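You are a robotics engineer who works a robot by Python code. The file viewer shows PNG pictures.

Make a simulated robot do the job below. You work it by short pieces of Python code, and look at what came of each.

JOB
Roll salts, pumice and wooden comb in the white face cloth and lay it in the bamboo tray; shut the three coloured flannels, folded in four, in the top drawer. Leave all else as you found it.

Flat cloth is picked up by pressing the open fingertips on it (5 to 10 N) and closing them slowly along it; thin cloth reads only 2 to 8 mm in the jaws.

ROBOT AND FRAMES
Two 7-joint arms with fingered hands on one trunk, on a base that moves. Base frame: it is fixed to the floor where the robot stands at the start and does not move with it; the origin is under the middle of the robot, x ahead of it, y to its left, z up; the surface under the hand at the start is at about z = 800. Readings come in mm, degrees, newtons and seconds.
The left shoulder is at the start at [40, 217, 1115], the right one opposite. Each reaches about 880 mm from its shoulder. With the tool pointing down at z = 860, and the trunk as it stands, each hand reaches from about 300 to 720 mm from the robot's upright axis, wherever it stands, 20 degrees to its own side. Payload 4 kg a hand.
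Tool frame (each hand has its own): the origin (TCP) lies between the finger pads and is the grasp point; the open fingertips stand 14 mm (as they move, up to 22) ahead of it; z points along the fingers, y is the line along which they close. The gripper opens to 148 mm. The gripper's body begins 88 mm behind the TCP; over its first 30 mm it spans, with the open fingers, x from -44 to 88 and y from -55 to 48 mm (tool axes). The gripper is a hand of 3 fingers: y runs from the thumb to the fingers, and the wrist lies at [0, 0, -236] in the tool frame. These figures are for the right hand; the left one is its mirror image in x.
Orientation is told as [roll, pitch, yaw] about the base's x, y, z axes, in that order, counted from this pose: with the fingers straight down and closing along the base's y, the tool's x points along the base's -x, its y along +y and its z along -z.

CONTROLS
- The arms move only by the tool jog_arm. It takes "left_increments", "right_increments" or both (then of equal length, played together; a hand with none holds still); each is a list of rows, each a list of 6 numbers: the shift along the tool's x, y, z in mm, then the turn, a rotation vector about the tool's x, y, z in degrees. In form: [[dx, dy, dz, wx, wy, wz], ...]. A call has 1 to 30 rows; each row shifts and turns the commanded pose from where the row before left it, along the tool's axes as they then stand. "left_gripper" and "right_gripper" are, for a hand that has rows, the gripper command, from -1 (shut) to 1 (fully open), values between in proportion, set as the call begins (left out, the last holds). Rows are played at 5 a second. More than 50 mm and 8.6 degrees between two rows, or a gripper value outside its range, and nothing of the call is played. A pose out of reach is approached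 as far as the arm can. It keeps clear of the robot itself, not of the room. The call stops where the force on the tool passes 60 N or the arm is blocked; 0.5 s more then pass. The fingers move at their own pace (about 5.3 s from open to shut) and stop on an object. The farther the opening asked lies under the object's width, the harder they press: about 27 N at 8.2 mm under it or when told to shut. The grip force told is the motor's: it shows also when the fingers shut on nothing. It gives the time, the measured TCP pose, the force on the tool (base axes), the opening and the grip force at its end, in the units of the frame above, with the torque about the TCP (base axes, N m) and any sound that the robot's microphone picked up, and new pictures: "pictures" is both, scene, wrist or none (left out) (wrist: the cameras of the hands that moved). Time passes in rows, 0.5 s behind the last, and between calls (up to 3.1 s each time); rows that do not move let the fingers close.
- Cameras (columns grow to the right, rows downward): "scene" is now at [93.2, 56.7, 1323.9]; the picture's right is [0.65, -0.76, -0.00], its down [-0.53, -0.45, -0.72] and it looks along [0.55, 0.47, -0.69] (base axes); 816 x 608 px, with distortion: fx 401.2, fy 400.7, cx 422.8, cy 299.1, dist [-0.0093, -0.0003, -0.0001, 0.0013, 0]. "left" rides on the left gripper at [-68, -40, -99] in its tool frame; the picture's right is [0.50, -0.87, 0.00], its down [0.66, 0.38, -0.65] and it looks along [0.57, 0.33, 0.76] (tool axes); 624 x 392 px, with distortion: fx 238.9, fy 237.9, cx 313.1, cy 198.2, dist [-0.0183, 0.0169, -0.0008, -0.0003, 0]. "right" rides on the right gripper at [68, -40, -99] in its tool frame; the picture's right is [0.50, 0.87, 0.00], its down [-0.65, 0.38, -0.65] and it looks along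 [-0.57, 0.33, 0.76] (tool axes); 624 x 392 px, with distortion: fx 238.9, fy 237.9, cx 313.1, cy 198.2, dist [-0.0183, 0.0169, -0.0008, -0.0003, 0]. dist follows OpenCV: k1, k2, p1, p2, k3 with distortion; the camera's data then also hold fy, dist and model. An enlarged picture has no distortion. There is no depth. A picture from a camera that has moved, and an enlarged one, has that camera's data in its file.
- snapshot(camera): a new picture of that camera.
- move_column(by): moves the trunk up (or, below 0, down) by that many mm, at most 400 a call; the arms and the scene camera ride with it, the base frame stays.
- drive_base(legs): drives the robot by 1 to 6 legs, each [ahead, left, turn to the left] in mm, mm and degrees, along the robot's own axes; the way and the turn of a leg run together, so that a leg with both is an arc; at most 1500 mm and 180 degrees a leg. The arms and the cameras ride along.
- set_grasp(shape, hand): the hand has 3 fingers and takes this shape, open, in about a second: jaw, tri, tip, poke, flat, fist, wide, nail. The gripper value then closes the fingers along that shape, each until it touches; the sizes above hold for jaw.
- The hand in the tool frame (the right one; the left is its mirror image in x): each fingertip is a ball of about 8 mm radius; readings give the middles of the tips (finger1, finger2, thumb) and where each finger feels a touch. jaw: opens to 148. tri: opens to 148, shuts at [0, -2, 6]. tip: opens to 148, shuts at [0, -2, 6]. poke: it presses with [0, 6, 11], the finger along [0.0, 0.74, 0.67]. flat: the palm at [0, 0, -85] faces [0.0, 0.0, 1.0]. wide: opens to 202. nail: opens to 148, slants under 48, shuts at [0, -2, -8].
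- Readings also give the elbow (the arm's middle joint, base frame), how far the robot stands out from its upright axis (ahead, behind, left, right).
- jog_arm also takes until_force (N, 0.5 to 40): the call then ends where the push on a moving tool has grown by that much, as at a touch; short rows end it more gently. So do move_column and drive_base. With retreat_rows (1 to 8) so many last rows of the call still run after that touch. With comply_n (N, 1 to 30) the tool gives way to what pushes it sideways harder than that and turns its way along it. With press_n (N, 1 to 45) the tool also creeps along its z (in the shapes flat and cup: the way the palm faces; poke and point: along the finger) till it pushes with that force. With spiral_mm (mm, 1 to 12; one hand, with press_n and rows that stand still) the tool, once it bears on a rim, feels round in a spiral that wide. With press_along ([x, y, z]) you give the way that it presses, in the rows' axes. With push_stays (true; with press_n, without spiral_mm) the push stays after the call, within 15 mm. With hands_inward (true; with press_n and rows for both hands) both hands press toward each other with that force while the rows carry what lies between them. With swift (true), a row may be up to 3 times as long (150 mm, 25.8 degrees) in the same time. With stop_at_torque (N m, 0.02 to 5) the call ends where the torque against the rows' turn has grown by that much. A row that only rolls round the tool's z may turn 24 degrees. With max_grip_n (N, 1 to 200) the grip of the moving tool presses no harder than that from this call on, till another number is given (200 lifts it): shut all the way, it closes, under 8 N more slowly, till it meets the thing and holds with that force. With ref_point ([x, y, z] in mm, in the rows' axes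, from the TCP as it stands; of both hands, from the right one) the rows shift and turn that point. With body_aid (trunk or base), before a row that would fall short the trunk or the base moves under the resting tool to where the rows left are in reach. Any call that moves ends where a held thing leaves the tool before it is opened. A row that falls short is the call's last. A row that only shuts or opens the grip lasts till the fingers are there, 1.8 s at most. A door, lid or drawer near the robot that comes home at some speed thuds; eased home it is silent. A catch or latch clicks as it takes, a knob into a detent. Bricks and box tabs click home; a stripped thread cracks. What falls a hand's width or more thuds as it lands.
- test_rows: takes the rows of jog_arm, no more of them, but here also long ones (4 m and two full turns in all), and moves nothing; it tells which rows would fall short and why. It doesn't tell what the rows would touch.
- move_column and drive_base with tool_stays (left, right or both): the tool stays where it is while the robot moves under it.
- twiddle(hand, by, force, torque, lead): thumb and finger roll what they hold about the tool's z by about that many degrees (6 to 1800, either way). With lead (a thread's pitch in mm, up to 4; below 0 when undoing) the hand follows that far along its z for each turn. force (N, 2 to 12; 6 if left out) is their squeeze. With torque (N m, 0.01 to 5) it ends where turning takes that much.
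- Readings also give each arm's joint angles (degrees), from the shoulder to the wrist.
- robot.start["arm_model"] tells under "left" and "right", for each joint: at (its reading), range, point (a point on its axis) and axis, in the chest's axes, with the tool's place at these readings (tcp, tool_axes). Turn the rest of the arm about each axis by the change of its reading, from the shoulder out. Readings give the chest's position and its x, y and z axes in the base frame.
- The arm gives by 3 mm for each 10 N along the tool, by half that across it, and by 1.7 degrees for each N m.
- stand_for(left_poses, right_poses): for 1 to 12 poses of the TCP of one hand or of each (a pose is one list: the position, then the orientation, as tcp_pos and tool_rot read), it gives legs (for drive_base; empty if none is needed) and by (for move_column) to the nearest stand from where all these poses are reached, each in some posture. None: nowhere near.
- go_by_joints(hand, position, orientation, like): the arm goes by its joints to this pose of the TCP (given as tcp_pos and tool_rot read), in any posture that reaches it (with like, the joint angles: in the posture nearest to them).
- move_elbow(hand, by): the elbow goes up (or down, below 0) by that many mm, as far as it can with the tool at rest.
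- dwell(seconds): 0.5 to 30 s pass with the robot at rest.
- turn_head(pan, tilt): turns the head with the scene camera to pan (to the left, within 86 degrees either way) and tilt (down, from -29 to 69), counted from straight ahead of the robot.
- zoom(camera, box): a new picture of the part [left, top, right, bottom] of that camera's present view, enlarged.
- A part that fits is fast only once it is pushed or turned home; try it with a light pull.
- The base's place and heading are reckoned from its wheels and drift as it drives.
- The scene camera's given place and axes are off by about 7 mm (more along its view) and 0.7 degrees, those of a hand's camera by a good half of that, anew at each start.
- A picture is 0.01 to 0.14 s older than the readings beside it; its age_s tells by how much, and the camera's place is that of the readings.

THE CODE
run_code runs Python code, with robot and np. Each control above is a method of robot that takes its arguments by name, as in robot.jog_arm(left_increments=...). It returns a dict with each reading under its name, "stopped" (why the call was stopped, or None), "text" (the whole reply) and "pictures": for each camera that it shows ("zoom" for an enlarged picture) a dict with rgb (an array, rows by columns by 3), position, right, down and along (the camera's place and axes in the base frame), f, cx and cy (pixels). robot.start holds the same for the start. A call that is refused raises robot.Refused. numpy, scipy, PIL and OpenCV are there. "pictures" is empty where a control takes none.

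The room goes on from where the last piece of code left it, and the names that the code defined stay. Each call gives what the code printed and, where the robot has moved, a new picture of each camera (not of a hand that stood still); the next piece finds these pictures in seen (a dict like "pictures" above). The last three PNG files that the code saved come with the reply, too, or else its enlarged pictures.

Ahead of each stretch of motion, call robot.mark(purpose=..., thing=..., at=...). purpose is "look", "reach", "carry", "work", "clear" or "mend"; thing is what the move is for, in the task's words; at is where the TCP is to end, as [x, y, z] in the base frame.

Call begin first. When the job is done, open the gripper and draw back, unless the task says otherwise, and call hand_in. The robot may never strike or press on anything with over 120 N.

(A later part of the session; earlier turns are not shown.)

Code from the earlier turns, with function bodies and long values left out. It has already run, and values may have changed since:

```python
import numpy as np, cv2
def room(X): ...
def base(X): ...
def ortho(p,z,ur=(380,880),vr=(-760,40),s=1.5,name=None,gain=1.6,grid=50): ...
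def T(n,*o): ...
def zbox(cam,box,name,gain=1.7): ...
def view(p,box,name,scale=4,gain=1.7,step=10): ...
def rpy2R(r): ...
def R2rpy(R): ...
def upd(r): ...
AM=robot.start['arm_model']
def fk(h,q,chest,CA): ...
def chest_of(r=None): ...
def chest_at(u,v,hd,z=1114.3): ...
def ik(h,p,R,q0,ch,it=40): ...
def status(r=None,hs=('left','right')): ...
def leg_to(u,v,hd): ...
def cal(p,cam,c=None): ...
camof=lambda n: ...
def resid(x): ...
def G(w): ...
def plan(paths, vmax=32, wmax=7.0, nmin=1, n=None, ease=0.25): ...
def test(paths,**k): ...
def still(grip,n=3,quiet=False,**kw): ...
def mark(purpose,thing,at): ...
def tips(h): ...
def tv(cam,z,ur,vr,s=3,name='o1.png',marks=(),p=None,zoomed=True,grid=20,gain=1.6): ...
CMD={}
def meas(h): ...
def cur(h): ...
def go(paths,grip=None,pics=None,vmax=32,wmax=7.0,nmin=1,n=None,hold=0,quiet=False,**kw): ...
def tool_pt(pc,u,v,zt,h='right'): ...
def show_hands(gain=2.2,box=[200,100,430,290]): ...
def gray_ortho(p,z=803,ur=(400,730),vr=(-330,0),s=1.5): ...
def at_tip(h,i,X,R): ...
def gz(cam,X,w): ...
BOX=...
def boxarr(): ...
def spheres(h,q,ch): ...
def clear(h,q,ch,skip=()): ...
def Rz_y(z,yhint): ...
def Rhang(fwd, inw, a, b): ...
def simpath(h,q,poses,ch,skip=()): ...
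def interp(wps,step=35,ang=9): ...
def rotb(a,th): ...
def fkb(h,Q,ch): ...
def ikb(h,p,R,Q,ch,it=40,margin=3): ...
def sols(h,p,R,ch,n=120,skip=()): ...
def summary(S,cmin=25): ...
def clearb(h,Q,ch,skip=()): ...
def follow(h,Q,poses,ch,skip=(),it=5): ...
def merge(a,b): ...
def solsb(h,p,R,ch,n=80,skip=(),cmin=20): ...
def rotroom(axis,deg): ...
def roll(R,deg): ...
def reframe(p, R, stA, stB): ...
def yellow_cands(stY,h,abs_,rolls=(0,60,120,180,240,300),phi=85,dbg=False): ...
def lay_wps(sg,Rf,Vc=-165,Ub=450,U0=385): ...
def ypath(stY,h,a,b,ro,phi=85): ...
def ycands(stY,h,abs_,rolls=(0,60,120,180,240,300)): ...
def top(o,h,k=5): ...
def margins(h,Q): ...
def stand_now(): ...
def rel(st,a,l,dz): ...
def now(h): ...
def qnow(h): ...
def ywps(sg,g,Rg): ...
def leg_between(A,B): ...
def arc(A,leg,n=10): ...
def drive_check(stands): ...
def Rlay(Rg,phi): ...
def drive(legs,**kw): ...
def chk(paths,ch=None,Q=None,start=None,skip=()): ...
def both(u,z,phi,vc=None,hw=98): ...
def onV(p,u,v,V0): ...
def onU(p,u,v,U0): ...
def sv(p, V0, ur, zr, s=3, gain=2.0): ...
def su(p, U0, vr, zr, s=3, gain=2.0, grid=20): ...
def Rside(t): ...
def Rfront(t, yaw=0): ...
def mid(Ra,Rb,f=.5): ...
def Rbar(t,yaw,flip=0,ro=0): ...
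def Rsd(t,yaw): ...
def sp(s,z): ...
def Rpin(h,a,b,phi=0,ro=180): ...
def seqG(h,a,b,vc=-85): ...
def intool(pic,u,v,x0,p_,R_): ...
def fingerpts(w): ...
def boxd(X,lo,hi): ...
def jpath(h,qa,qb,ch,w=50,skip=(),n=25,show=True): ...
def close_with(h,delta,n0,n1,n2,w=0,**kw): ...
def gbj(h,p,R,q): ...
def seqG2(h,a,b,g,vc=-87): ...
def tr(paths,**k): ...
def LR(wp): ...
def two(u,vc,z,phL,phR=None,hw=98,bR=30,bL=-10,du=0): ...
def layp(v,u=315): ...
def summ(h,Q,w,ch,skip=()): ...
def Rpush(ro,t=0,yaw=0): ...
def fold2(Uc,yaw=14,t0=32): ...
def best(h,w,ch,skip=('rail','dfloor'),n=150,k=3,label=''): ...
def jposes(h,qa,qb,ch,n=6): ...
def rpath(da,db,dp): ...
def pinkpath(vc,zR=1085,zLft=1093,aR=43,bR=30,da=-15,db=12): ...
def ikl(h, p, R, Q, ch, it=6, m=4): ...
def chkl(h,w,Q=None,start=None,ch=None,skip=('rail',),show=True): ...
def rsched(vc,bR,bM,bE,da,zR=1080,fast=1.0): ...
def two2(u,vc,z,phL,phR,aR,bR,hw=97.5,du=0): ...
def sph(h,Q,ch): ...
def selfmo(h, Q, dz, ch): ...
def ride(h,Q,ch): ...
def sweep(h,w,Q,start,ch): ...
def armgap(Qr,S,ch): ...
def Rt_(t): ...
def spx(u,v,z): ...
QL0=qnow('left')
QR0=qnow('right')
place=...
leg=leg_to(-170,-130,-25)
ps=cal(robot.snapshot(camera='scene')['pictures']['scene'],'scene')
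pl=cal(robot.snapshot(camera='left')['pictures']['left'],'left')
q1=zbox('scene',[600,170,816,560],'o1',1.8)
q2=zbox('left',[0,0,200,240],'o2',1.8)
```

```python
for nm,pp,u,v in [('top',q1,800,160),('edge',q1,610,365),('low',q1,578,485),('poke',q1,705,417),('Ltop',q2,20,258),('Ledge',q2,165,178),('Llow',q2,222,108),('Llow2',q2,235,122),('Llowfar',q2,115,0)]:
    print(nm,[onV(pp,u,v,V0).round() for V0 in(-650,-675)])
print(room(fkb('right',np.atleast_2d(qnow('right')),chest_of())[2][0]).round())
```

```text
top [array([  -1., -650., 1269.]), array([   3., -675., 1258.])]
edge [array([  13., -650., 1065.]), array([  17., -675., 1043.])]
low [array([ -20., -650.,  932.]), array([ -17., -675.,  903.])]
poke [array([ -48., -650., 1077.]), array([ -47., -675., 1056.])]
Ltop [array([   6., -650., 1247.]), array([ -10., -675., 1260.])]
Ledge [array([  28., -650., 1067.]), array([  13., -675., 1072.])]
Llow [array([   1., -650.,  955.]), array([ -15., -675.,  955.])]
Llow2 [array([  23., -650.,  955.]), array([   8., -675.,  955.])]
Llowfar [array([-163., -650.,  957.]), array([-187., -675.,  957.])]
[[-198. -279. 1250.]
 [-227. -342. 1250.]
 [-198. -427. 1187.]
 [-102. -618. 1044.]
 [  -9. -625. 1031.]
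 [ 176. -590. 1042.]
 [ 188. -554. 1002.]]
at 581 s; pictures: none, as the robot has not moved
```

```python
BOX['towel']=([-500,-743,930],[18,-652,1265]);BOX['trail']=([-600,-743,1232],[165,-652,1260])
ch=chest_of();QR0=qnow('right');print('now cl',clearb('right',np.atleast_2d(QR0),ch,('rail',)))
for dz in (-20,-40,-60,-80,-100):
    Qs=selfmo('right',QR0,dz,ch);print(dz,Qs.round(),room(fkb('right',Qs,ch)[2][0,3]).round(),clearb('right',Qs,ch,('rail',)).round())
print(AM['right']['range'])
sR=now('right');sL=now('left')
SBs,_=sph('left',sweep('left',place,qnow('left'),sL,ch),ch)
res=[]
for dz in (0,-40,-70):
  Qs=selfmo('right',QR0,dz,ch) if dz else np.atleast_2d(QR0)
  for Pw in [(85,-400,790),(100,-360,790),(90,-330,790),(120,-400,820),(110,-450,800),(100,-420,740)]:
    for t,yaw,ro in [(35,15,0),(40,25,0),(40,10,0),(50,15,0),(35,0,0),(50,30,0),(60,20,0)]:
        Rk=Rbar(t,yaw,ro=ro)
        pre=[(np.array([160,-420,850.]),mid(sR[1],Rk,0.55)),(np.array(Pw,float),Rk)]
        Qp_=sweep('right',pre,Qs,sR,ch)
        t_,R_,pts,_=fkb('right',Qp_,ch);err=np.linalg.norm(room(t_[-1])-Pw)
        if err>4: continue
        ev=room(pts[:,3])[:,1];cl=clearb('right',Qp_,ch,('rail',))
        res.append((round(min(cl[-1],armgap(Qp_[-1:],SBs,ch))),dz,Pw,(t,yaw,ro),round(cl.min()),round(ev.min()),room(pts[-1,3]).round(),Qp_[-1].round(),round(armgap(Qp_[-1:],SBs,ch))))
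res.sort(key=lambda r:-r[0])
for r in res[:25]:print(r)
```

```text
now cl [-38.1]
-20 [[  40.   33.  -43.   85. -121.   95.   88.]] [-102. -601. 1023.] [-21.]
-40 [[  37.   30.  -34.   85. -130.  103.   84.]] [-101. -582. 1004.] [-2.]
-60 [[  33.   24.  -24.   85. -142.  114.   77.]] [ -95. -556.  983.] [24.]
-80 [[  31.   17.  -13.   85. -159.  129.   65.]] [ -83. -519.  963.] [53.]
-100 [[  30.   15.  -10.   85. -164.  133.   61.]] [ -78. -509.  959.] [58.]
[[-66.0, 170.0], [-23.0, 147.0], [-147.0, 147.0], [2.0, 144.0], [-164.0, 164.0], [-164.0, 164.0], [-172.0, 172.0]]
(93, -40, (100, -420, 740), (50, 30, 0), 2, -578, array([-308., -458.,  911.]), array([  -9.,   23.,  -12.,  113., -157.,   77.,  131.]), 100)
(92, -40, (100, -420, 740), (40, 25, 0), 4, -576, array([-331., -417.,  906.]), array([ -15.,   18.,   -4.,  110., -146.,   66.,  119.]), 101)
(90, -70, (100, -420, 740), (50, 30, 0), 46, -528, array([-302., -428.,  901.]), array([ -10.,   18.,   -6.,  113., -160.,   83.,  124.]), 100)
(87, -70, (110, -450, 800), (40, 10, 0), 49, -522, array([-347., -452.,  921.]), array([ -16.,   25.,   -8.,  123., -160.,   62.,  142.]), 87)
(85, -40, (110, -450, 800), (35, 15, 0), 6, -574, array([-340., -410.,  908.]), array([ -17.,   17.,    1.,  120., -149.,   65.,  124.]), 85)
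(84, 0, (100, -420, 740), (35, 15, 0), -39, -619, array([-359., -481.,  937.]), array([ -16.,   31.,  -22.,  111., -150.,   34.,  151.]), 102)
(77, -40, (85, -400, 790), (50, 30, 0), 2, -578, array([-322., -496.,  931.]), array([  -9.,   31.,  -18.,  125., -160.,   79.,  146.]), 95)
(77, -70, (85, -400, 790), (50, 30, 0), 46, -528, array([-322., -496.,  931.]), array([  -9.,   31.,  -18.,  125., -160.,   79.,  146.]), 95)
(70, 0, (100, -420, 740), (40, 10, 0), -39, -619, array([-348., -382.,  906.]), array([ -20.,   14.,   -6.,  115., -160.,   56.,  130.]), 101)
(70, -40, (85, -400, 790), (40, 25, 0), 4, -576, array([-351., -420.,  914.]), array([ -18.,   20.,   -5.,  123., -152.,   72.,  127.]), 96)
(65, -40, (100, -420, 740), (35, 15, 0), 6, -574, array([-347., -373.,  905.]), array([ -20.,   12.,   -1.,  111., -145.,   55.,  116.]), 102)
(64, -40, (110, -450, 800), (40, 25, 0), 4, -576, array([-322., -458.,  915.]), array([ -12.,   23.,   -2.,  118., -147.,   75.,  125.]), 85)
(64, -40, (110, -450, 800), (50, 30, 0), 2, -578, array([-294., -501.,  927.]), array([  -4.,   29.,  -10.,  119., -155.,   86.,  135.]), 83)
(64, -40, (100, -420, 740), (40, 10, 0), 5, -575, array([-345., -372.,  904.]), array([ -20.,   12.,   -4.,  115., -160.,   58.,  128.]), 101)
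(64, -70, (110, -450, 800), (50, 30, 0), 46, -528, array([-285., -466.,  910.]), array([  -5.,   22.,   -4.,  119., -160.,   94.,  126.]), 83)
(60, 0, (120, -400, 820), (35, 15, 0), -39, -619, array([-335., -390.,  903.]), array([ -17.,   14.,   -5.,  126., -160.,   67.,  132.]), 60)
(60, 0, (110, -450, 800), (35, 15, 0), -39, -619, array([-354., -520.,  956.]), array([ -13.,   37.,  -19.,  120., -151.,   43.,  156.]), 85)
(60, -40, (120, -400, 820), (35, 15, 0), 6, -574, array([-334., -389.,  902.]), array([ -17.,   14.,   -5.,  126., -160.,   67.,  131.]), 60)
(60, -70, (120, -400, 820), (35, 15, 0), 41, -522, array([-334., -389.,  902.]), array([ -17.,   14.,   -5.,  126., -160.,   68.,  131.]), 60)
(59, 0, (85, -400, 790), (35, 15, 0), -39, -619, array([-379., -472.,  943.]), array([ -20.,   31.,  -19.,  124., -160.,   44.,  155.]), 97)
(59, -40, (85, -400, 790), (35, 15, 0), 6, -574, array([-369., -370.,  913.]), array([ -24.,   13.,   -2.,  124., -153.,   61.,  125.]), 97)
(59, -40, (120, -400, 820), (40, 25, 0), 4, -576, array([-313., -439.,  907.]), array([ -11.,   20.,   -8.,  125., -157.,   78.,  133.]), 59)
(59, -70, (120, -400, 820), (40, 25, 0), 45, -525, array([-302., -401.,  896.]), array([ -12.,   13.,   -2.,  125., -160.,   86.,  124.]), 59)
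(56, 0, (100, -420, 740), (40, 25, 0), -39, -619, array([-335., -524.,  950.]), array([  -9.,   37.,  -27.,  110., -142.,   42.,  148.]), 101)
(54, 0, (100, -360, 790), (40, 25, 0), -39, -619, array([-342., -454.,  920.]), array([ -15.,   26.,  -20.,  124., -160.,   62.,  146.]), 80)
at 581 s; pictures: none, as the robot has not moved
```

```python
mark('mend','right elbow away from the hanging towel',now('right')[0])
r=upd(robot.move_elbow(hand='right',by=-55));CMD.clear();status(r)
q1=zbox('scene',[600,170,816,560],'o1',1.8)
q2=zbox('left',[0,0,200,240],'o2',1.8)
```

```text
t 582.2 stopped: None
left tcp [ 394.2 -189.3  929.9] z [-0.35, -0.74, -0.57] y [-0.24, -0.52, 0.82] F [-1.3  0.   0.1] w 2.9 gf 14.7 elb [ 239.5  141.  1041. ] q [  42.   36.  -31.   73.  132. -103.  -43.]
right tcp [ 228.5 -438.   866.9] z [0.21, 0.65, -0.73] y [0.27, 0.68, 0.68] F [ 1.1 -0.7  0.2] w 23.0 gf 0.0 elb [ -98.2 -564.1  989. ] q [  34.   26.  -28.   85. -138.  111.   79.]
robot [-172.5 -129.7] hd -24.7 chest z 1249.0 out [600.0, 280.0, 500.0, 440.0]
at 582 s; pictures: scene, o1.png, o2.png
```

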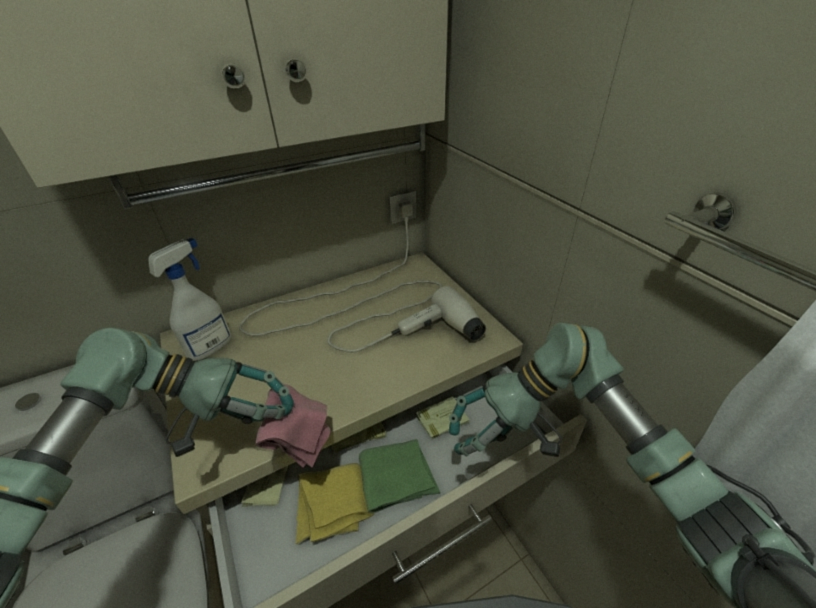

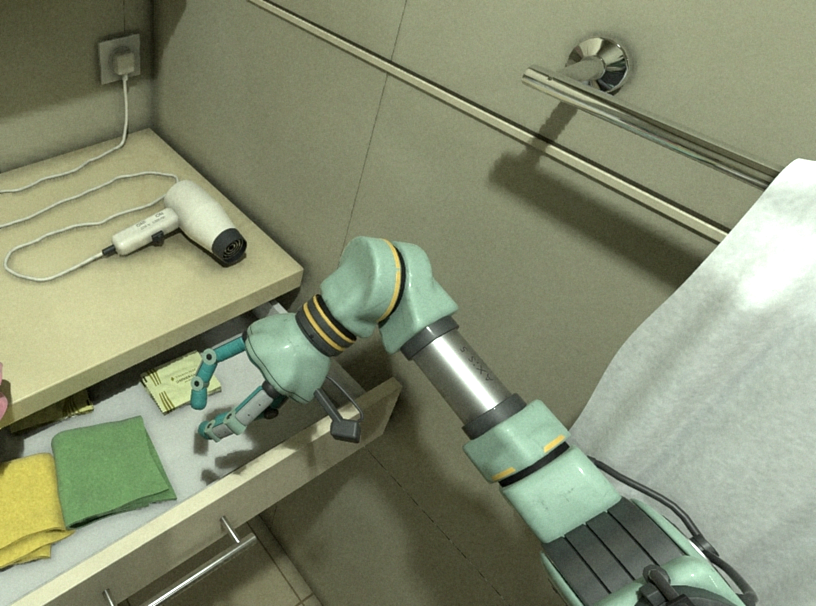

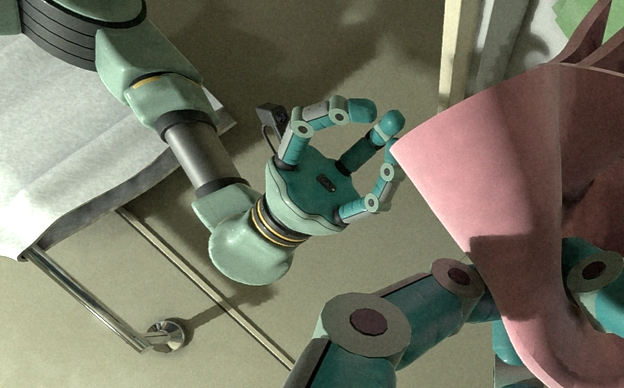

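```python
sR=now('right');sL=now('left');ch=chest_of()
Rk=Rbar(42,22,ro=0)
wr=[(np.array([165,-425,850.]),mid(sR[1],Rk,0.55)),(np.array([105,-415,755.]),Rk),(np.array([100,-410,742.]),Rk)]
wl=[(np.array([365,-225,932.]),mid(sL[1],Rsd(42,-4),0.4)),(np.array([315,-400,925.]),Rsd(42,-4)),(np.array([302,-515,880.]),Rsd(44,-4))]
o=chk({'right':wr,'left':wl},skip=('rail',))
tr({'right':wr,'left':wl})
rows,poses=plan({'right':wr,'left':wl},vmax=28)
Ql=np.atleast_2d(qnow('left'));Qr=np.atleast_2d(qnow('right'))
g=[]
for (pl_,Rl_),(pr_,Rr_) in zip(poses['left'],poses['right']):
    Ql,_=ikl('left',pl_,Rl_,Ql,ch);Qr,_=ikl('right',pr_,Rr_,Qr,ch);g.append(round(armgap(Qr,sph('left',Ql,ch)[0],ch)))
print(g)
Rk2=Rbar(35,15,ro=0)
chkl('right',[(np.array([125,-365,706.]),Rk2),(np.array([378,-362,706.]),Rk2)],Q=o['right'],start=wr[-1],skip=('rail','dfront','dhandle','dfloor','dleft','counter','cabinet'))
```

```text
right [ 165. -425.  850.] {'err': 0, 'cl': 26, 'lim': 15, 'jump': 8, 'tot': 30} [   8.   24.  -10.  113. -149.   99.  109.] elb [-218. -504.  922.]
right [ 105. -415.  755.] {'err': 0, 'cl': 51, 'lim': 7, 'jump': 7, 'tot': 25} [ -15.   10.    2.  115. -157.   78.  114.] elb [-314. -370.  895.]
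right [ 100. -410.  742.] {'err': 0, 'cl': 45, 'lim': 8, 'jump': 2, 'tot': 2} [ -16.    9.    2.  113. -156.   75.  113.] elb [-318. -363.  895.]
left [ 365. -225.  932.] {'err': 0, 'cl': 140, 'lim': 39, 'jump': 8, 'tot': 15} [ 38.  36. -31.  88. 118. -90. -30.] elb [ 225.  147. 1023.]
left [ 315. -400.  925.] {'err': 0, 'cl': 121, 'lim': 39, 'jump': 6, 'tot': 35} [ 42.  16. -42.  92.  82. -81.  -1.] elb [217.  17. 998.]
left [ 302. -515.  880.] {'err': 0, 'cl': 78, 'lim': 21, 'jump': 8, 'tot': 26} [ 47.  -2. -45.  65.  72. -71. -11.] elb [ 191.  -97. 1014.]
17 rows: every row is in reach
left 
[240, 240, 240, 237, 234, 229, 223, 216, 209, 203, 200, 198, 195, 192, 188, 177, 165, 154, 150]
[ 125. -365.  706.] err 0 cl -21 jump 5 [ -19.   -2.    1.  104. -150.   57.  104.] [-308. -294.  896.]
[ 378. -362.  706.] err 0 cl -73 jump 6 [  19.  -13.    2.   59. -158.   46.  108.] [ -62. -329.  923.]
at 582 s; pictures: scene
```

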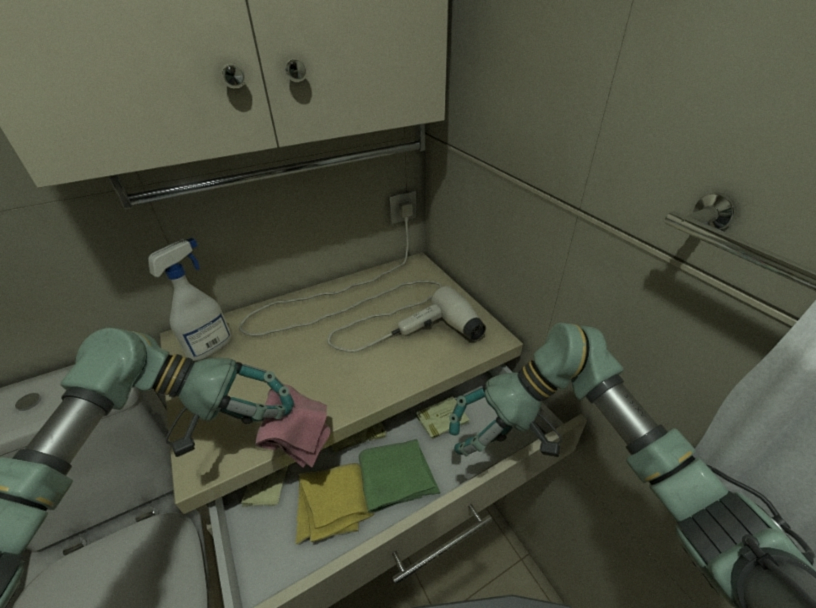

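```python
Rk=Rbar(42,27,ro=0)
wr=[(np.array([165,-428,850.]),mid(sR[1],Rk,0.55)),(np.array([105,-422,758.]),Rk),(np.array([100,-418,744.]),Rk)]
mark('carry','pink flannel to the top drawer',[300,-455,737])
go({'right':wr,'left':wl},grip={'right':6},vmax=26)
tv('scene',700,(120,460),(-740,20),s=1.3,name='o2.png',zoomed=False)
pr=cal(robot.snapshot(camera='right')['pictures']['right'],'right')
```

```text
t 587.3 stopped: None
right tcp [  99.4 -418.4  743.4] z [0.66, 0.34, -0.67] y [0.66, 0.16, 0.73] F [0.3 0.2 0.2] w 5.5 gf 0.0 elb [-313.2 -381.3  895. ] q [ -14.   11.    3.  112. -153.   80.  110.]
left tcp [ 301.1 -515.6  880.1] z [-0.05, -0.72, -0.69] y [-0.05, -0.69, 0.72] F [-1.3  0.3 -0.2] w 3.0 gf 14.6 elb [ 192.3  -92.6 1014. ] q [ 46.  -1. -46.  67.  72. -71. -10.]
robot [-172.5 -129.7] hd -24.7 chest z 1248.9 out [640.0, 280.0, 280.0, 340.0]
at 587 s; pictures: scene, right, left, o2.png
```

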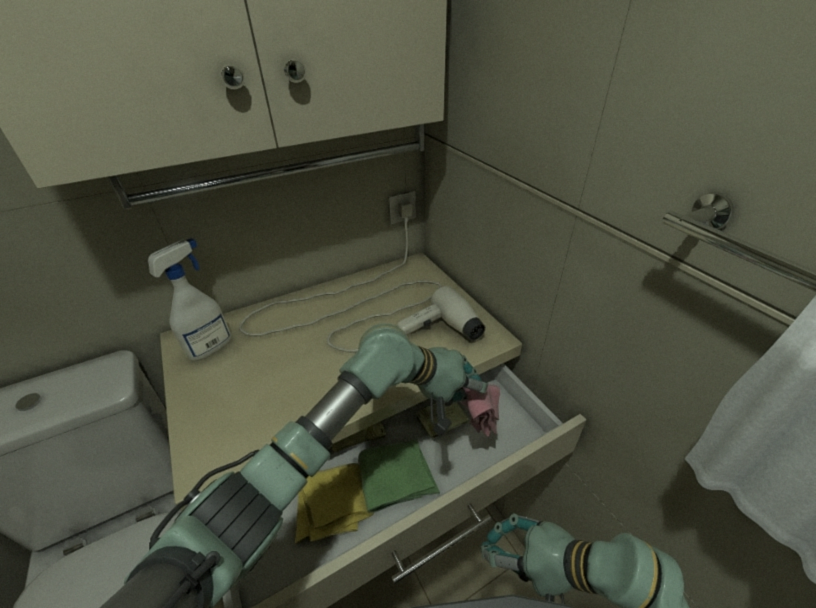

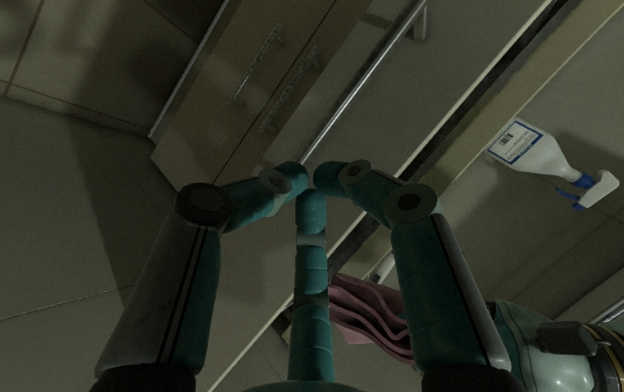

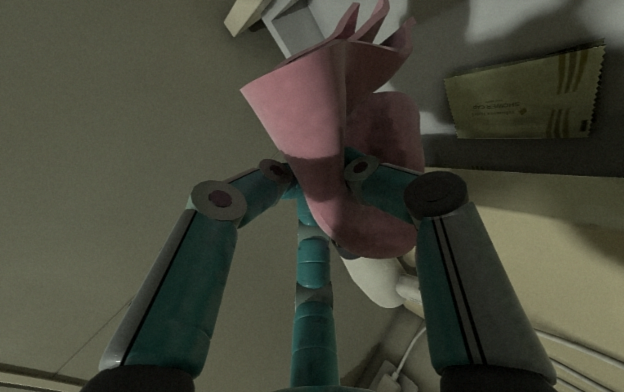

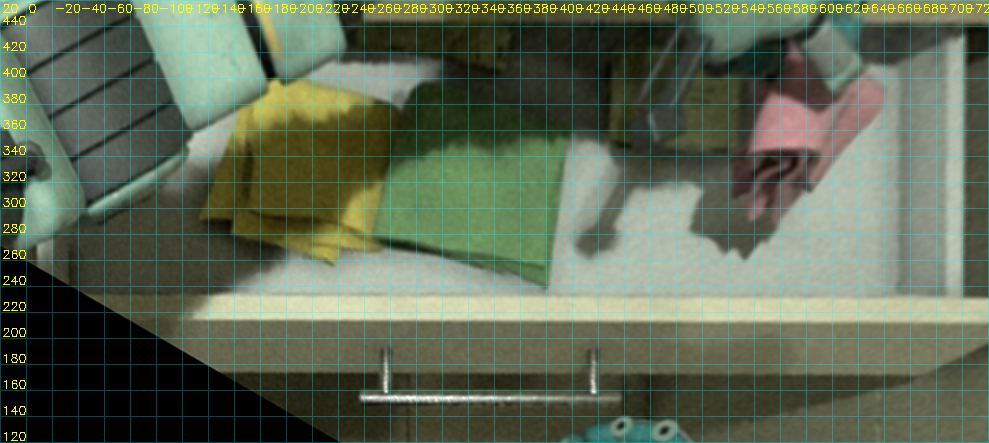

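```python
q1=zbox('scene',[420,350,560,455],'o1',2.0)
q2=zbox('left',[220,0,460,280],'o2',2.0)
q3=zbox('right',[280,240,460,392],'o3',2.2)
```

```text
at 587 s; pictures: o1.png, o2.png, o3.png
```

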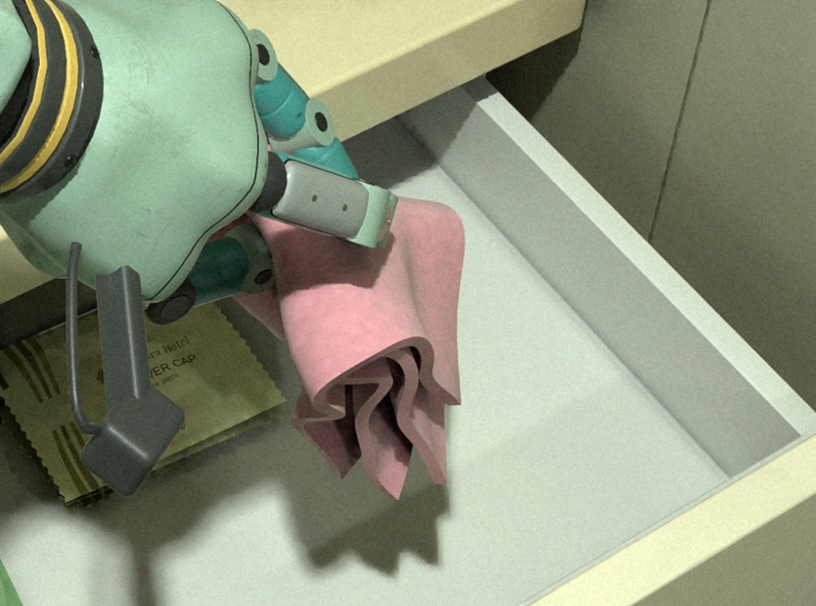

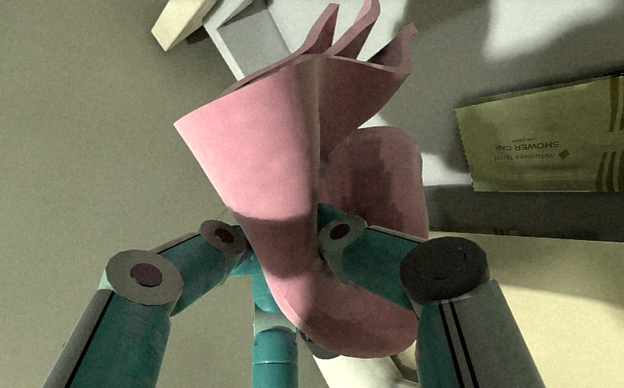

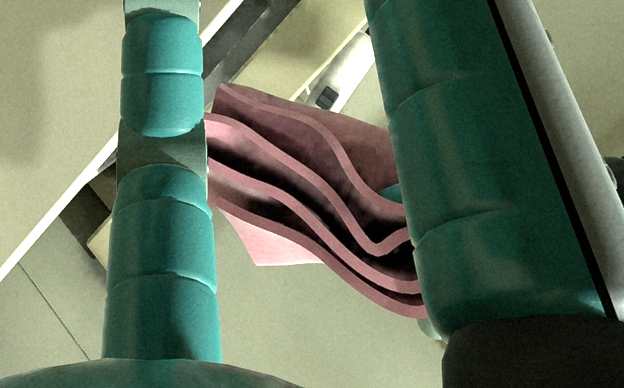

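```python
T('c1',(q1,342,480),(q2,415,25))
T('c2',(q1,399,500),(q2,375,-3))
T('c3',(q1,445,487),(q2,335,5))
T('c4',(q1,460,403),(q2,222,92))
T('fold front',(q1,420,340),(q2,175,125))
print(tips('left'))
```

```text
c1 [ 273.6 -509.   766.2] [1.1, 1.1]
c2 [ 256.4 -520.2  768.7] [1.2, 1.2]
c3 [ 249.6 -533.9  775.5] [0.8, 0.8]
c4 [ 242.1 -522.4  850.3] [5.0, 5.0]
fold front [ 244.2 -505.5  882.2] [0.5, 0.5]
[[ 297.2 -521.3  878.9]
 [ 307.1 -524.4  878.6]
 [ 300.8 -509.9  862.3]]
at 587 s; pictures: none, as the robot has not moved
```

```python
wl=[(np.array(p,float),Rsd(t,-4)) for p,t in [([295,-542,835],44),([294,-536,803],44),([294,-504,776],47),([294,-475,753],51),([294,-456,738],55)]]
chkl('left',wl,skip=('rail','dfloor'));tr({'left':wl})
go({'left':wl[:3]},vmax=14,wmax=5)
q1=zbox('scene',[400,350,560,470],'o1',2.0)
```

```text
[ 295. -542.  835.] err 0 cl 64 jump 6 [ 47.  -8. -46.  51.  71. -61. -23.] [ 173. -129. 1020.]
[ 294. -536.  803.] err 0 cl 58 jump 4 [ 46.  -9. -45.  45.  71. -57. -30.] [ 165. -130. 1014.]
[ 294. -504.  776.] err 0 cl 39 jump 2 [ 43.  -5. -46.  49.  70. -59. -27.] [ 165. -107.  998.]
[ 294. -475.  753.] err 0 cl 23 jump 2 [ 41.  -3. -48.  52.  69. -62. -24.] [166. -90. 989.]
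[ 294. -456.  738.] err 0 cl 14 jump 2 [ 41.  -2. -49.  53.  67. -64. -21.] [167. -84. 986.]
8 rows: every row is in reach
left 
t 590.4 stopped: None
left tcp [ 294.8 -503.8  776.1] z [-0.05, -0.68, -0.73] y [-0.05, -0.73, 0.68] F [-1.7  0.4  0.1] w 2.9 gf 14.9 elb [ 166.3 -101.5  994. ] q [ 42.  -4. -47.  52.  70. -60. -26.]
robot [-172.5 -129.7] hd -24.7 chest z 1248.9 out [620.0, 280.0, 280.0, 340.0]
at 590 s; pictures: scene, left, o1.png
```

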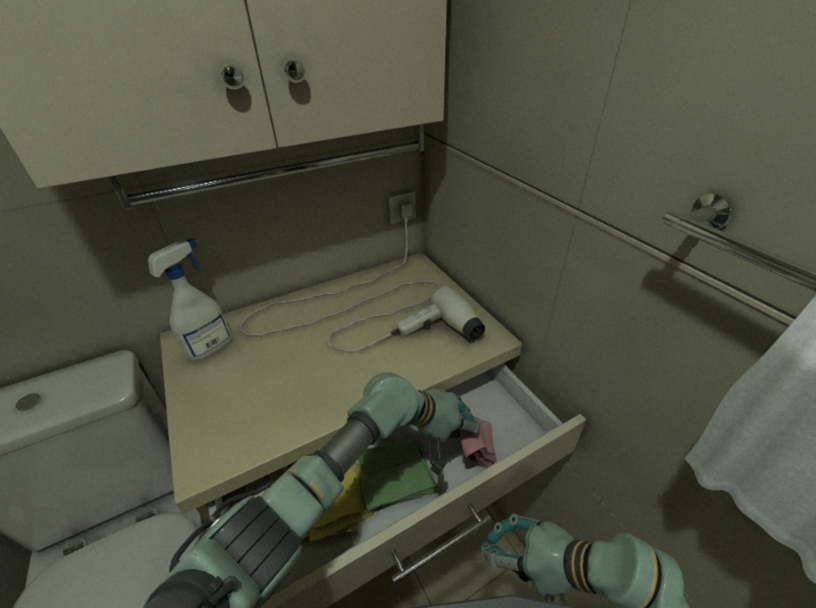

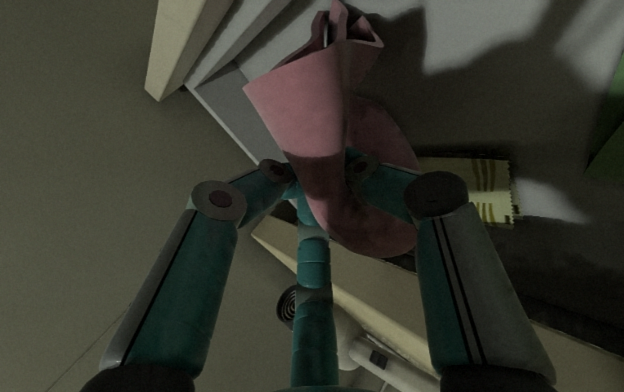

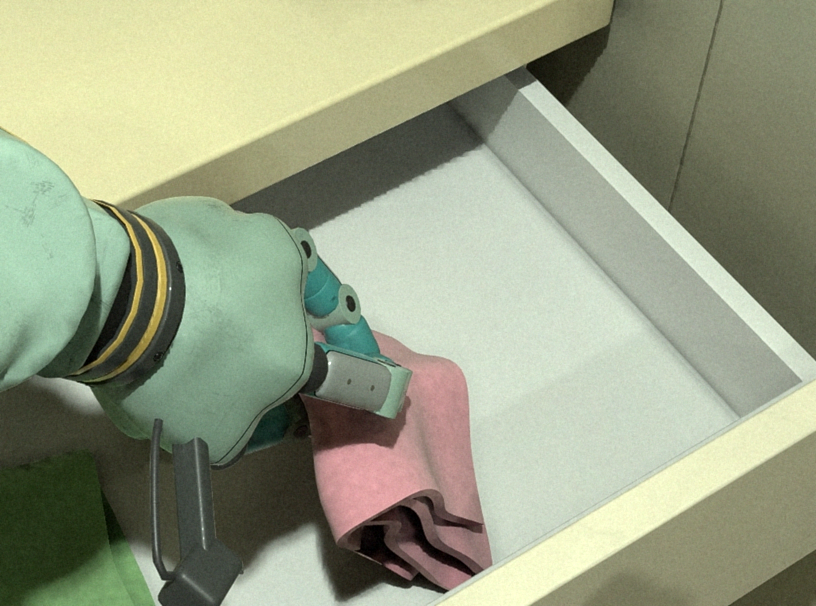

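```python
wl2=[(np.array(p,float),Rsd(t,-4)) for p,t in [([298,-474,753],51),([300,-452,738],55)]]
go({'left':wl2},vmax=14,wmax=5)
q1=zbox('scene',[390,370,550,490],'o1',2.0)
print(tips('left'))
```

```text
t 592.3 stopped: None
left tcp [ 299.4 -451.6  738.2] z [-0.04, -0.57, -0.82] y [-0.05, -0.82, 0.57] F [-1.2  0.2  0.1] w 2.9 gf 15.3 elb [169.2 -77.5 984. ] q [ 40.  -0. -49.  55.  68. -66. -20.]
robot [-172.5 -129.7] hd -24.7 chest z 1248.9 out [610.0, 280.0, 280.0, 340.0]
[[ 295.3 -457.2  736.3]
 [ 305.5 -459.9  735.1]
 [ 299.2 -442.5  721.9]]
at 592 s; pictures: scene, left, o1.png
```

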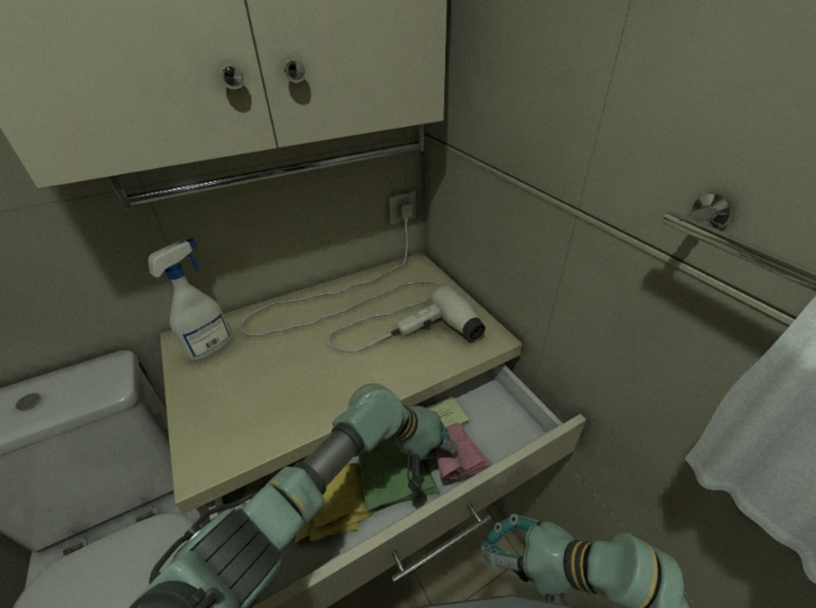

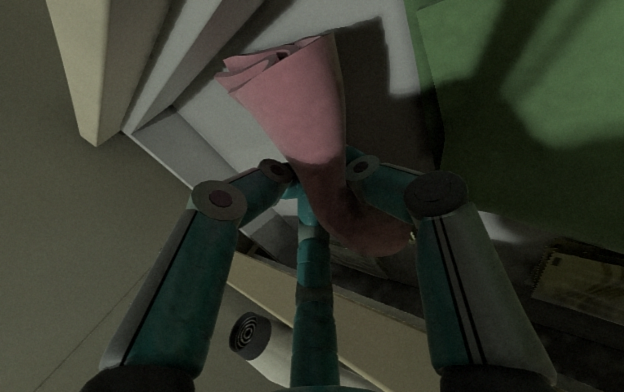

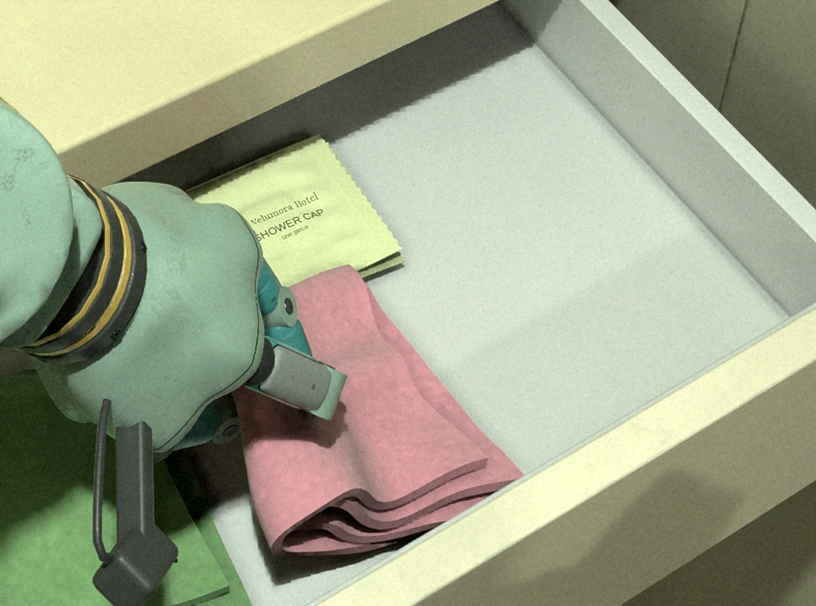

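```python
wl3=[(np.array([300,-448,735.]),Rsd(77,-4))]
wl4=[(np.array([300,-446,835.]),Rsd(77,-4))]
chkl('left',wl3+wl4,skip=('rail','dfloor'));tr({'left':wl3+wl4})
go({'left':wl3},wmax=6,quiet=True)
mark('clear','pink flannel',[300,-446,835])
still({'left':42},n=7,quiet=True)
go({'left':wl4},vmax=14)
q1=zbox('scene',[390,370,550,490],'o1',2.0)
```

```text
[ 300. -448.  735.] err 0 cl 22 jump 8 [ 52. -13. -54.  31.  64. -78. -11.] [ 166. -167. 1049.]
[ 300. -446.  835.] err 0 cl 58 jump 7 [  53.   -7.  -51.   56.   73. -104.    9.] [ 194. -137. 1050.]
9 rows: every row is in reach
left 
t 598.9 stopped: None
left tcp [ 300.3 -445.5  835.5] z [-0.01, -0.22, -0.98] y [-0.07, -0.97, 0.22] F [-0.6  0.4 -1.2] w 43.6 gf 0.0 elb [ 194.4 -133.3 1046. ] q [  53.   -7.  -50.   59.   73. -106.   11.]
robot [-172.5 -129.7] hd -24.7 chest z 1248.9 out [630.0, 280.0, 280.0, 340.0]
at 599 s; pictures: scene, left, o1.png
```

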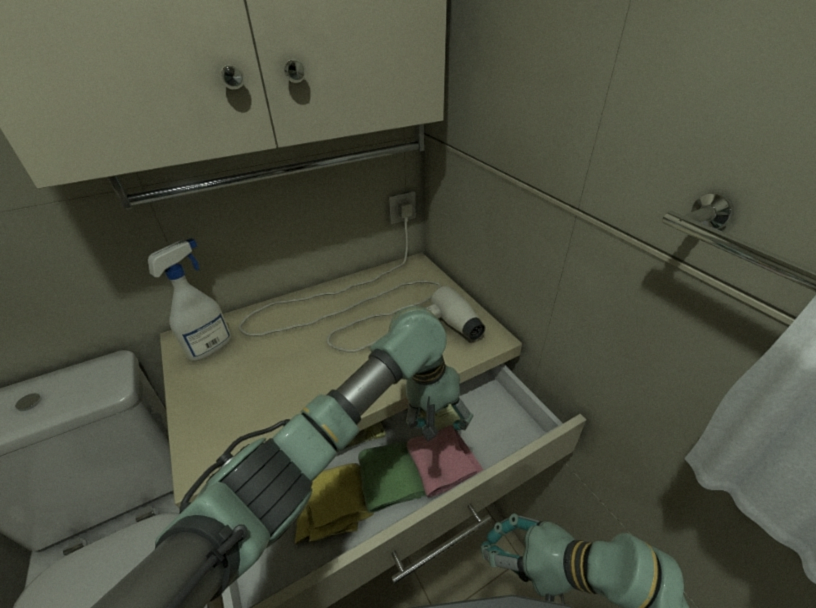

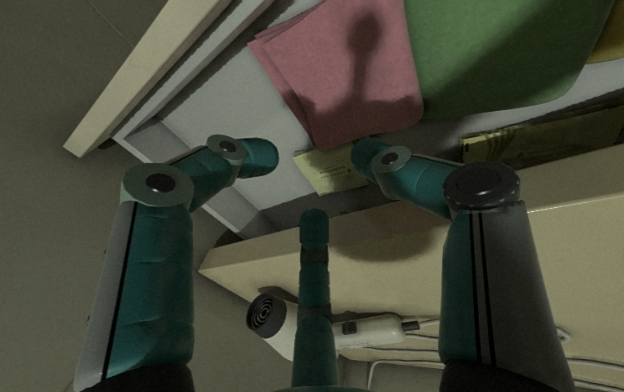

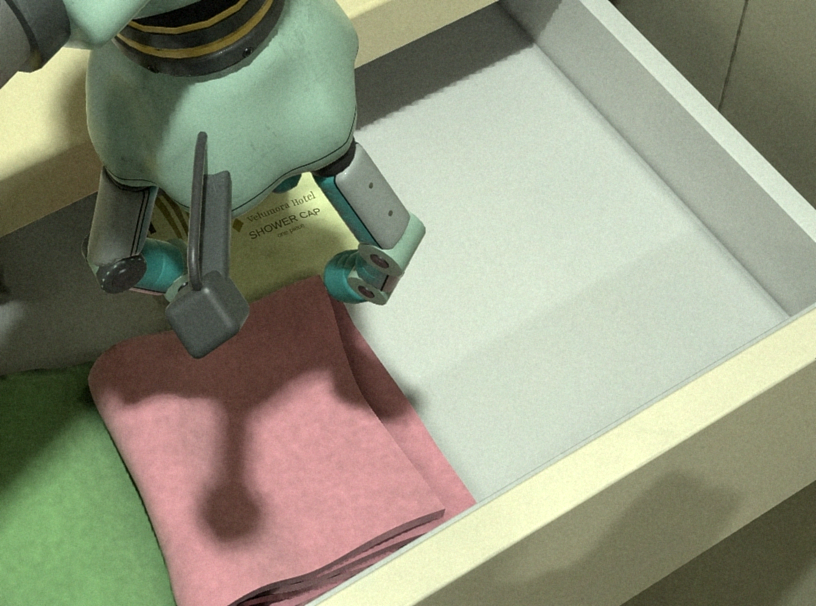

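```python
pl0=cal(robot.snapshot(camera='left')['pictures']['left'],'left')
ql0=zbox('left',[220,0,624,254],'o3',2.0)
wl5=[(np.array([295,-350,880.]),Rsd(75,-8)),(np.array([290,-140,900.]),Rsd(72,-15)),(np.array([290,-60,905.]),Rsd(70,-20))]
chkl('left',wl5);tr({'left':wl5})
mark('clear','left hand back from the drawer',wl5[-1][0])
go({'left':wl5},grip={'left':148},vmax=32)
tv('scene',705,(200,440),(-600,-60),s=1.8,name='o1.png')
tv('left',705,(200,440),(-600,-60),s=1.8,name='o2.png',zoomed=False)
```

```text
[ 295. -350.  880.] err 0 cl 85 jump 6 [  48.    9.  -48.   87.   90. -122.   22.] [ 223.  -37. 1021.]
[ 290. -140.  900.] err 0 cl 119 jump 4 [  35.   40.  -37.  116.  108. -122.   14.] [ 213.  174. 1026.]
[290. -60. 905.] err 0 cl 92 jump 3 [  26.   51.  -26.  118.  114. -118.   -2.] [ 182.  246. 1043.]
15 rows: every row is in reach
left 
t 603.2 stopped: None
left tcp [290.5 -59.2 902.5] z [-0.12, -0.32, -0.94] y [-0.33, -0.88, 0.35] F [-0.9  0.1  0. ] w 147.2 gf 0.0 elb [ 182.9  248.  1044. ] q [  26.   51.  -26.  119.  114. -117.   -2.]
robot [-172.5 -129.7] hd -24.7 chest z 1248.2 out [480.0, 280.0, 570.0, 340.0]
at 603 s; pictures: scene, left, o3.png, o1.png, o2.png
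```

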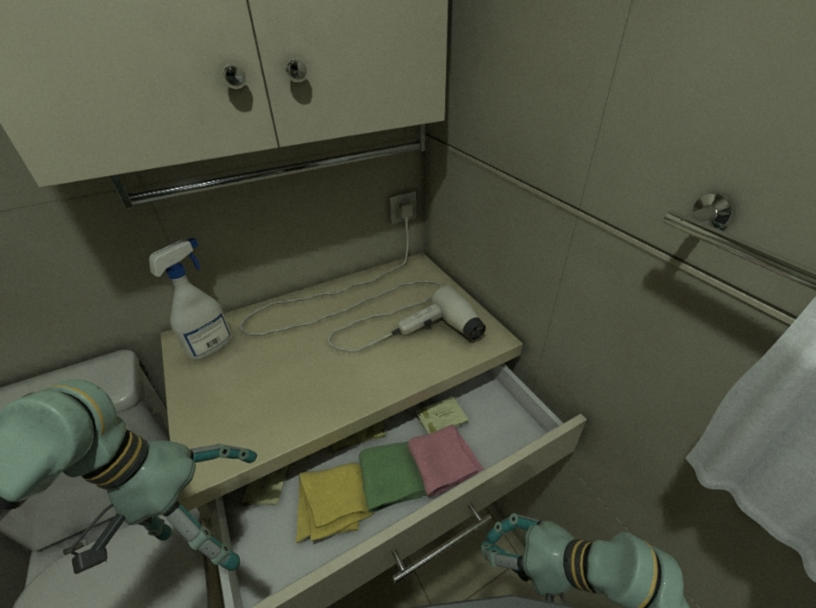

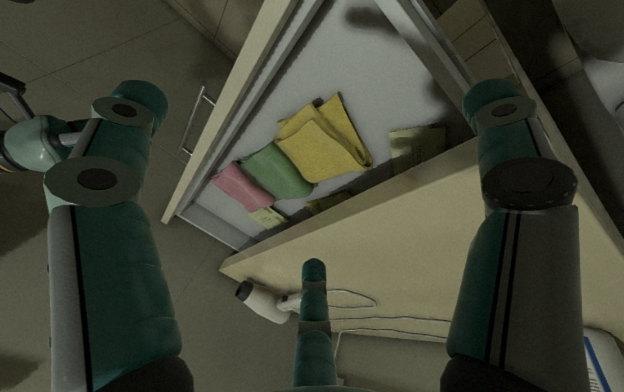

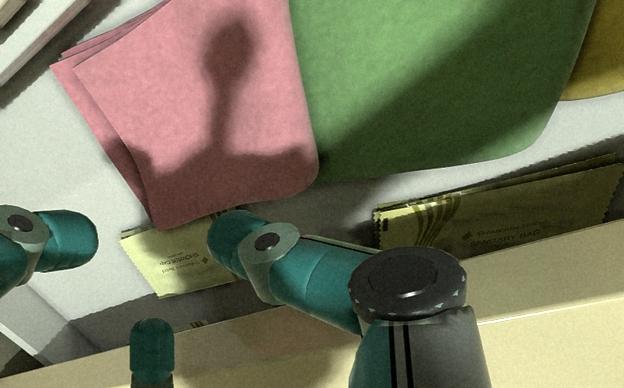

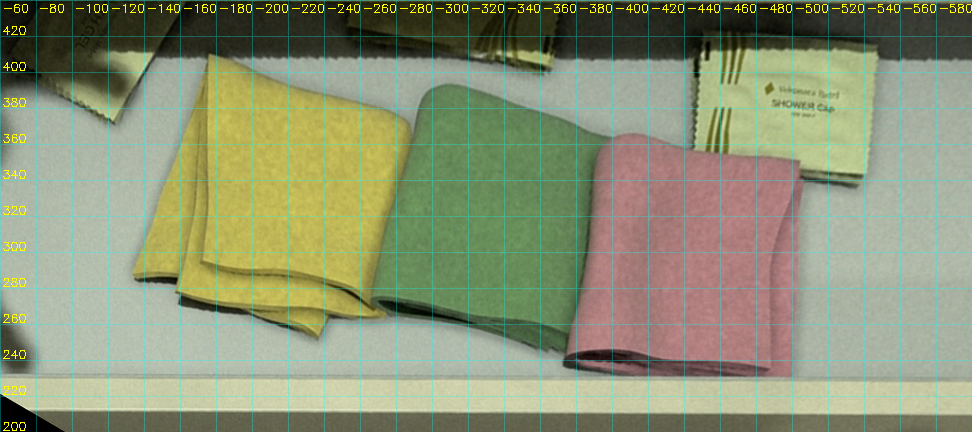

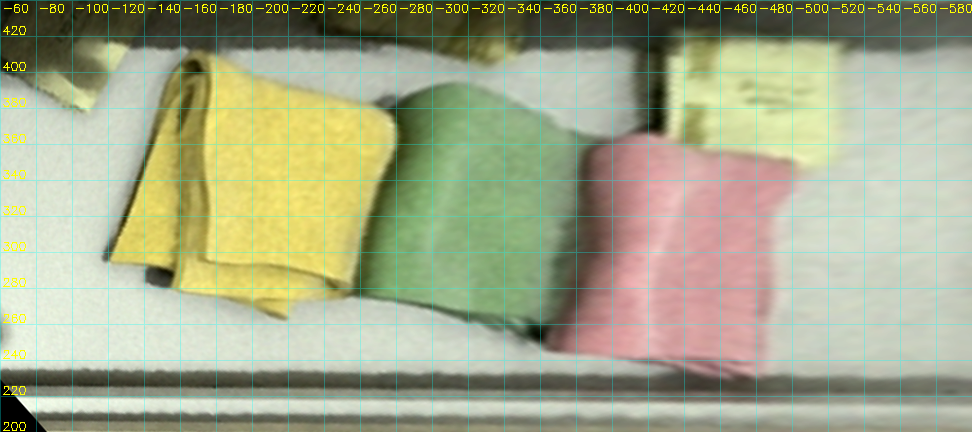

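```python
qs=zbox('scene',[280,455,410,552],'o1',2.0)
ql=zbox('left',[235,85,405,192],'o2',2.2)
ql2=zbox('left',[195,125,335,225],'o3',2.2)
```

```text
at 603 s; pictures: o1.png, o2.png, o3.png
```

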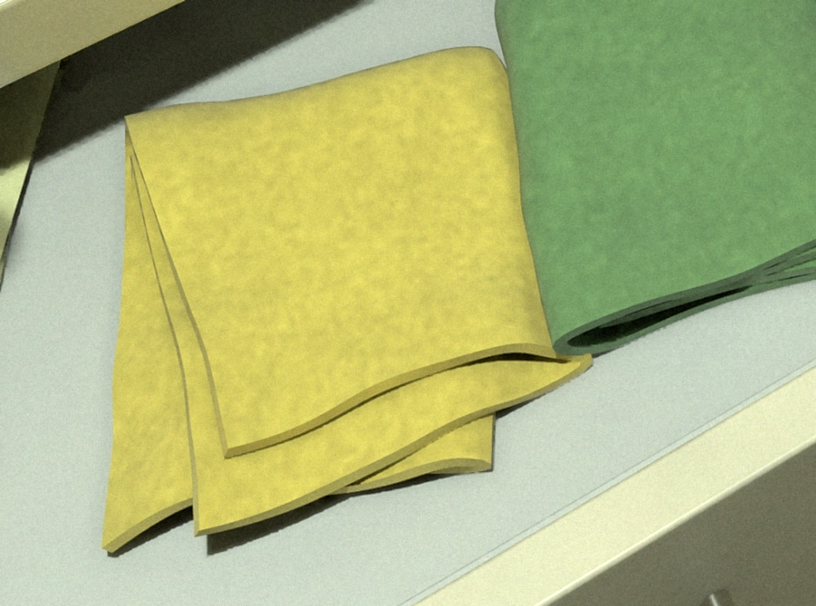

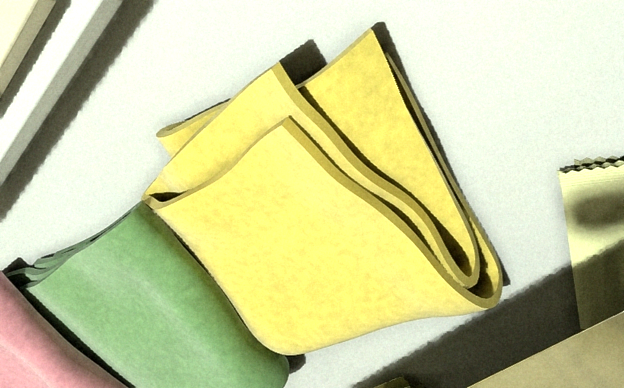

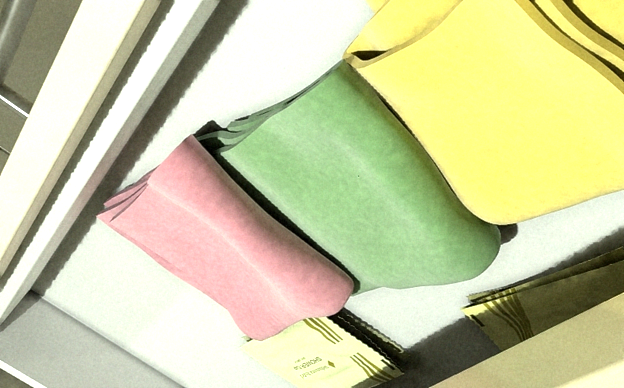

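```python
qs2=zbox('scene',[370,415,510,520],'o1',2.0)
ps=cal(robot.snapshot(camera='scene')['pictures']['scene'],'scene');pl=cal(robot.snapshot(camera='left')['pictures']['left'],'left');pr=cal(robot.snapshot(camera='right')['pictures']['right'],'right')
qs3=zbox('scene',[380,490,520,595],'o2',2.0)
qr3=zbox('right',[270,0,470,200],'o3',2.4)
T('yellow top',(qs,126,117),(ql,492,312))
T('yellow c1',(qs,227,452),(ql,290,118))
T('yellow c3',(qs,107,549),(ql,372,28))
```

```text
yellow top [ 415.6 -173.8  695.9] [3.8, 3.8]
yellow c1 [ 297.2 -171.   695.6] [1.4, 1.4]
yellow c3 [ 298.8 -132.2  674.5] [1.5, 1.5]
at 603 s; pictures: o1.png, o2.png, o3.png
```

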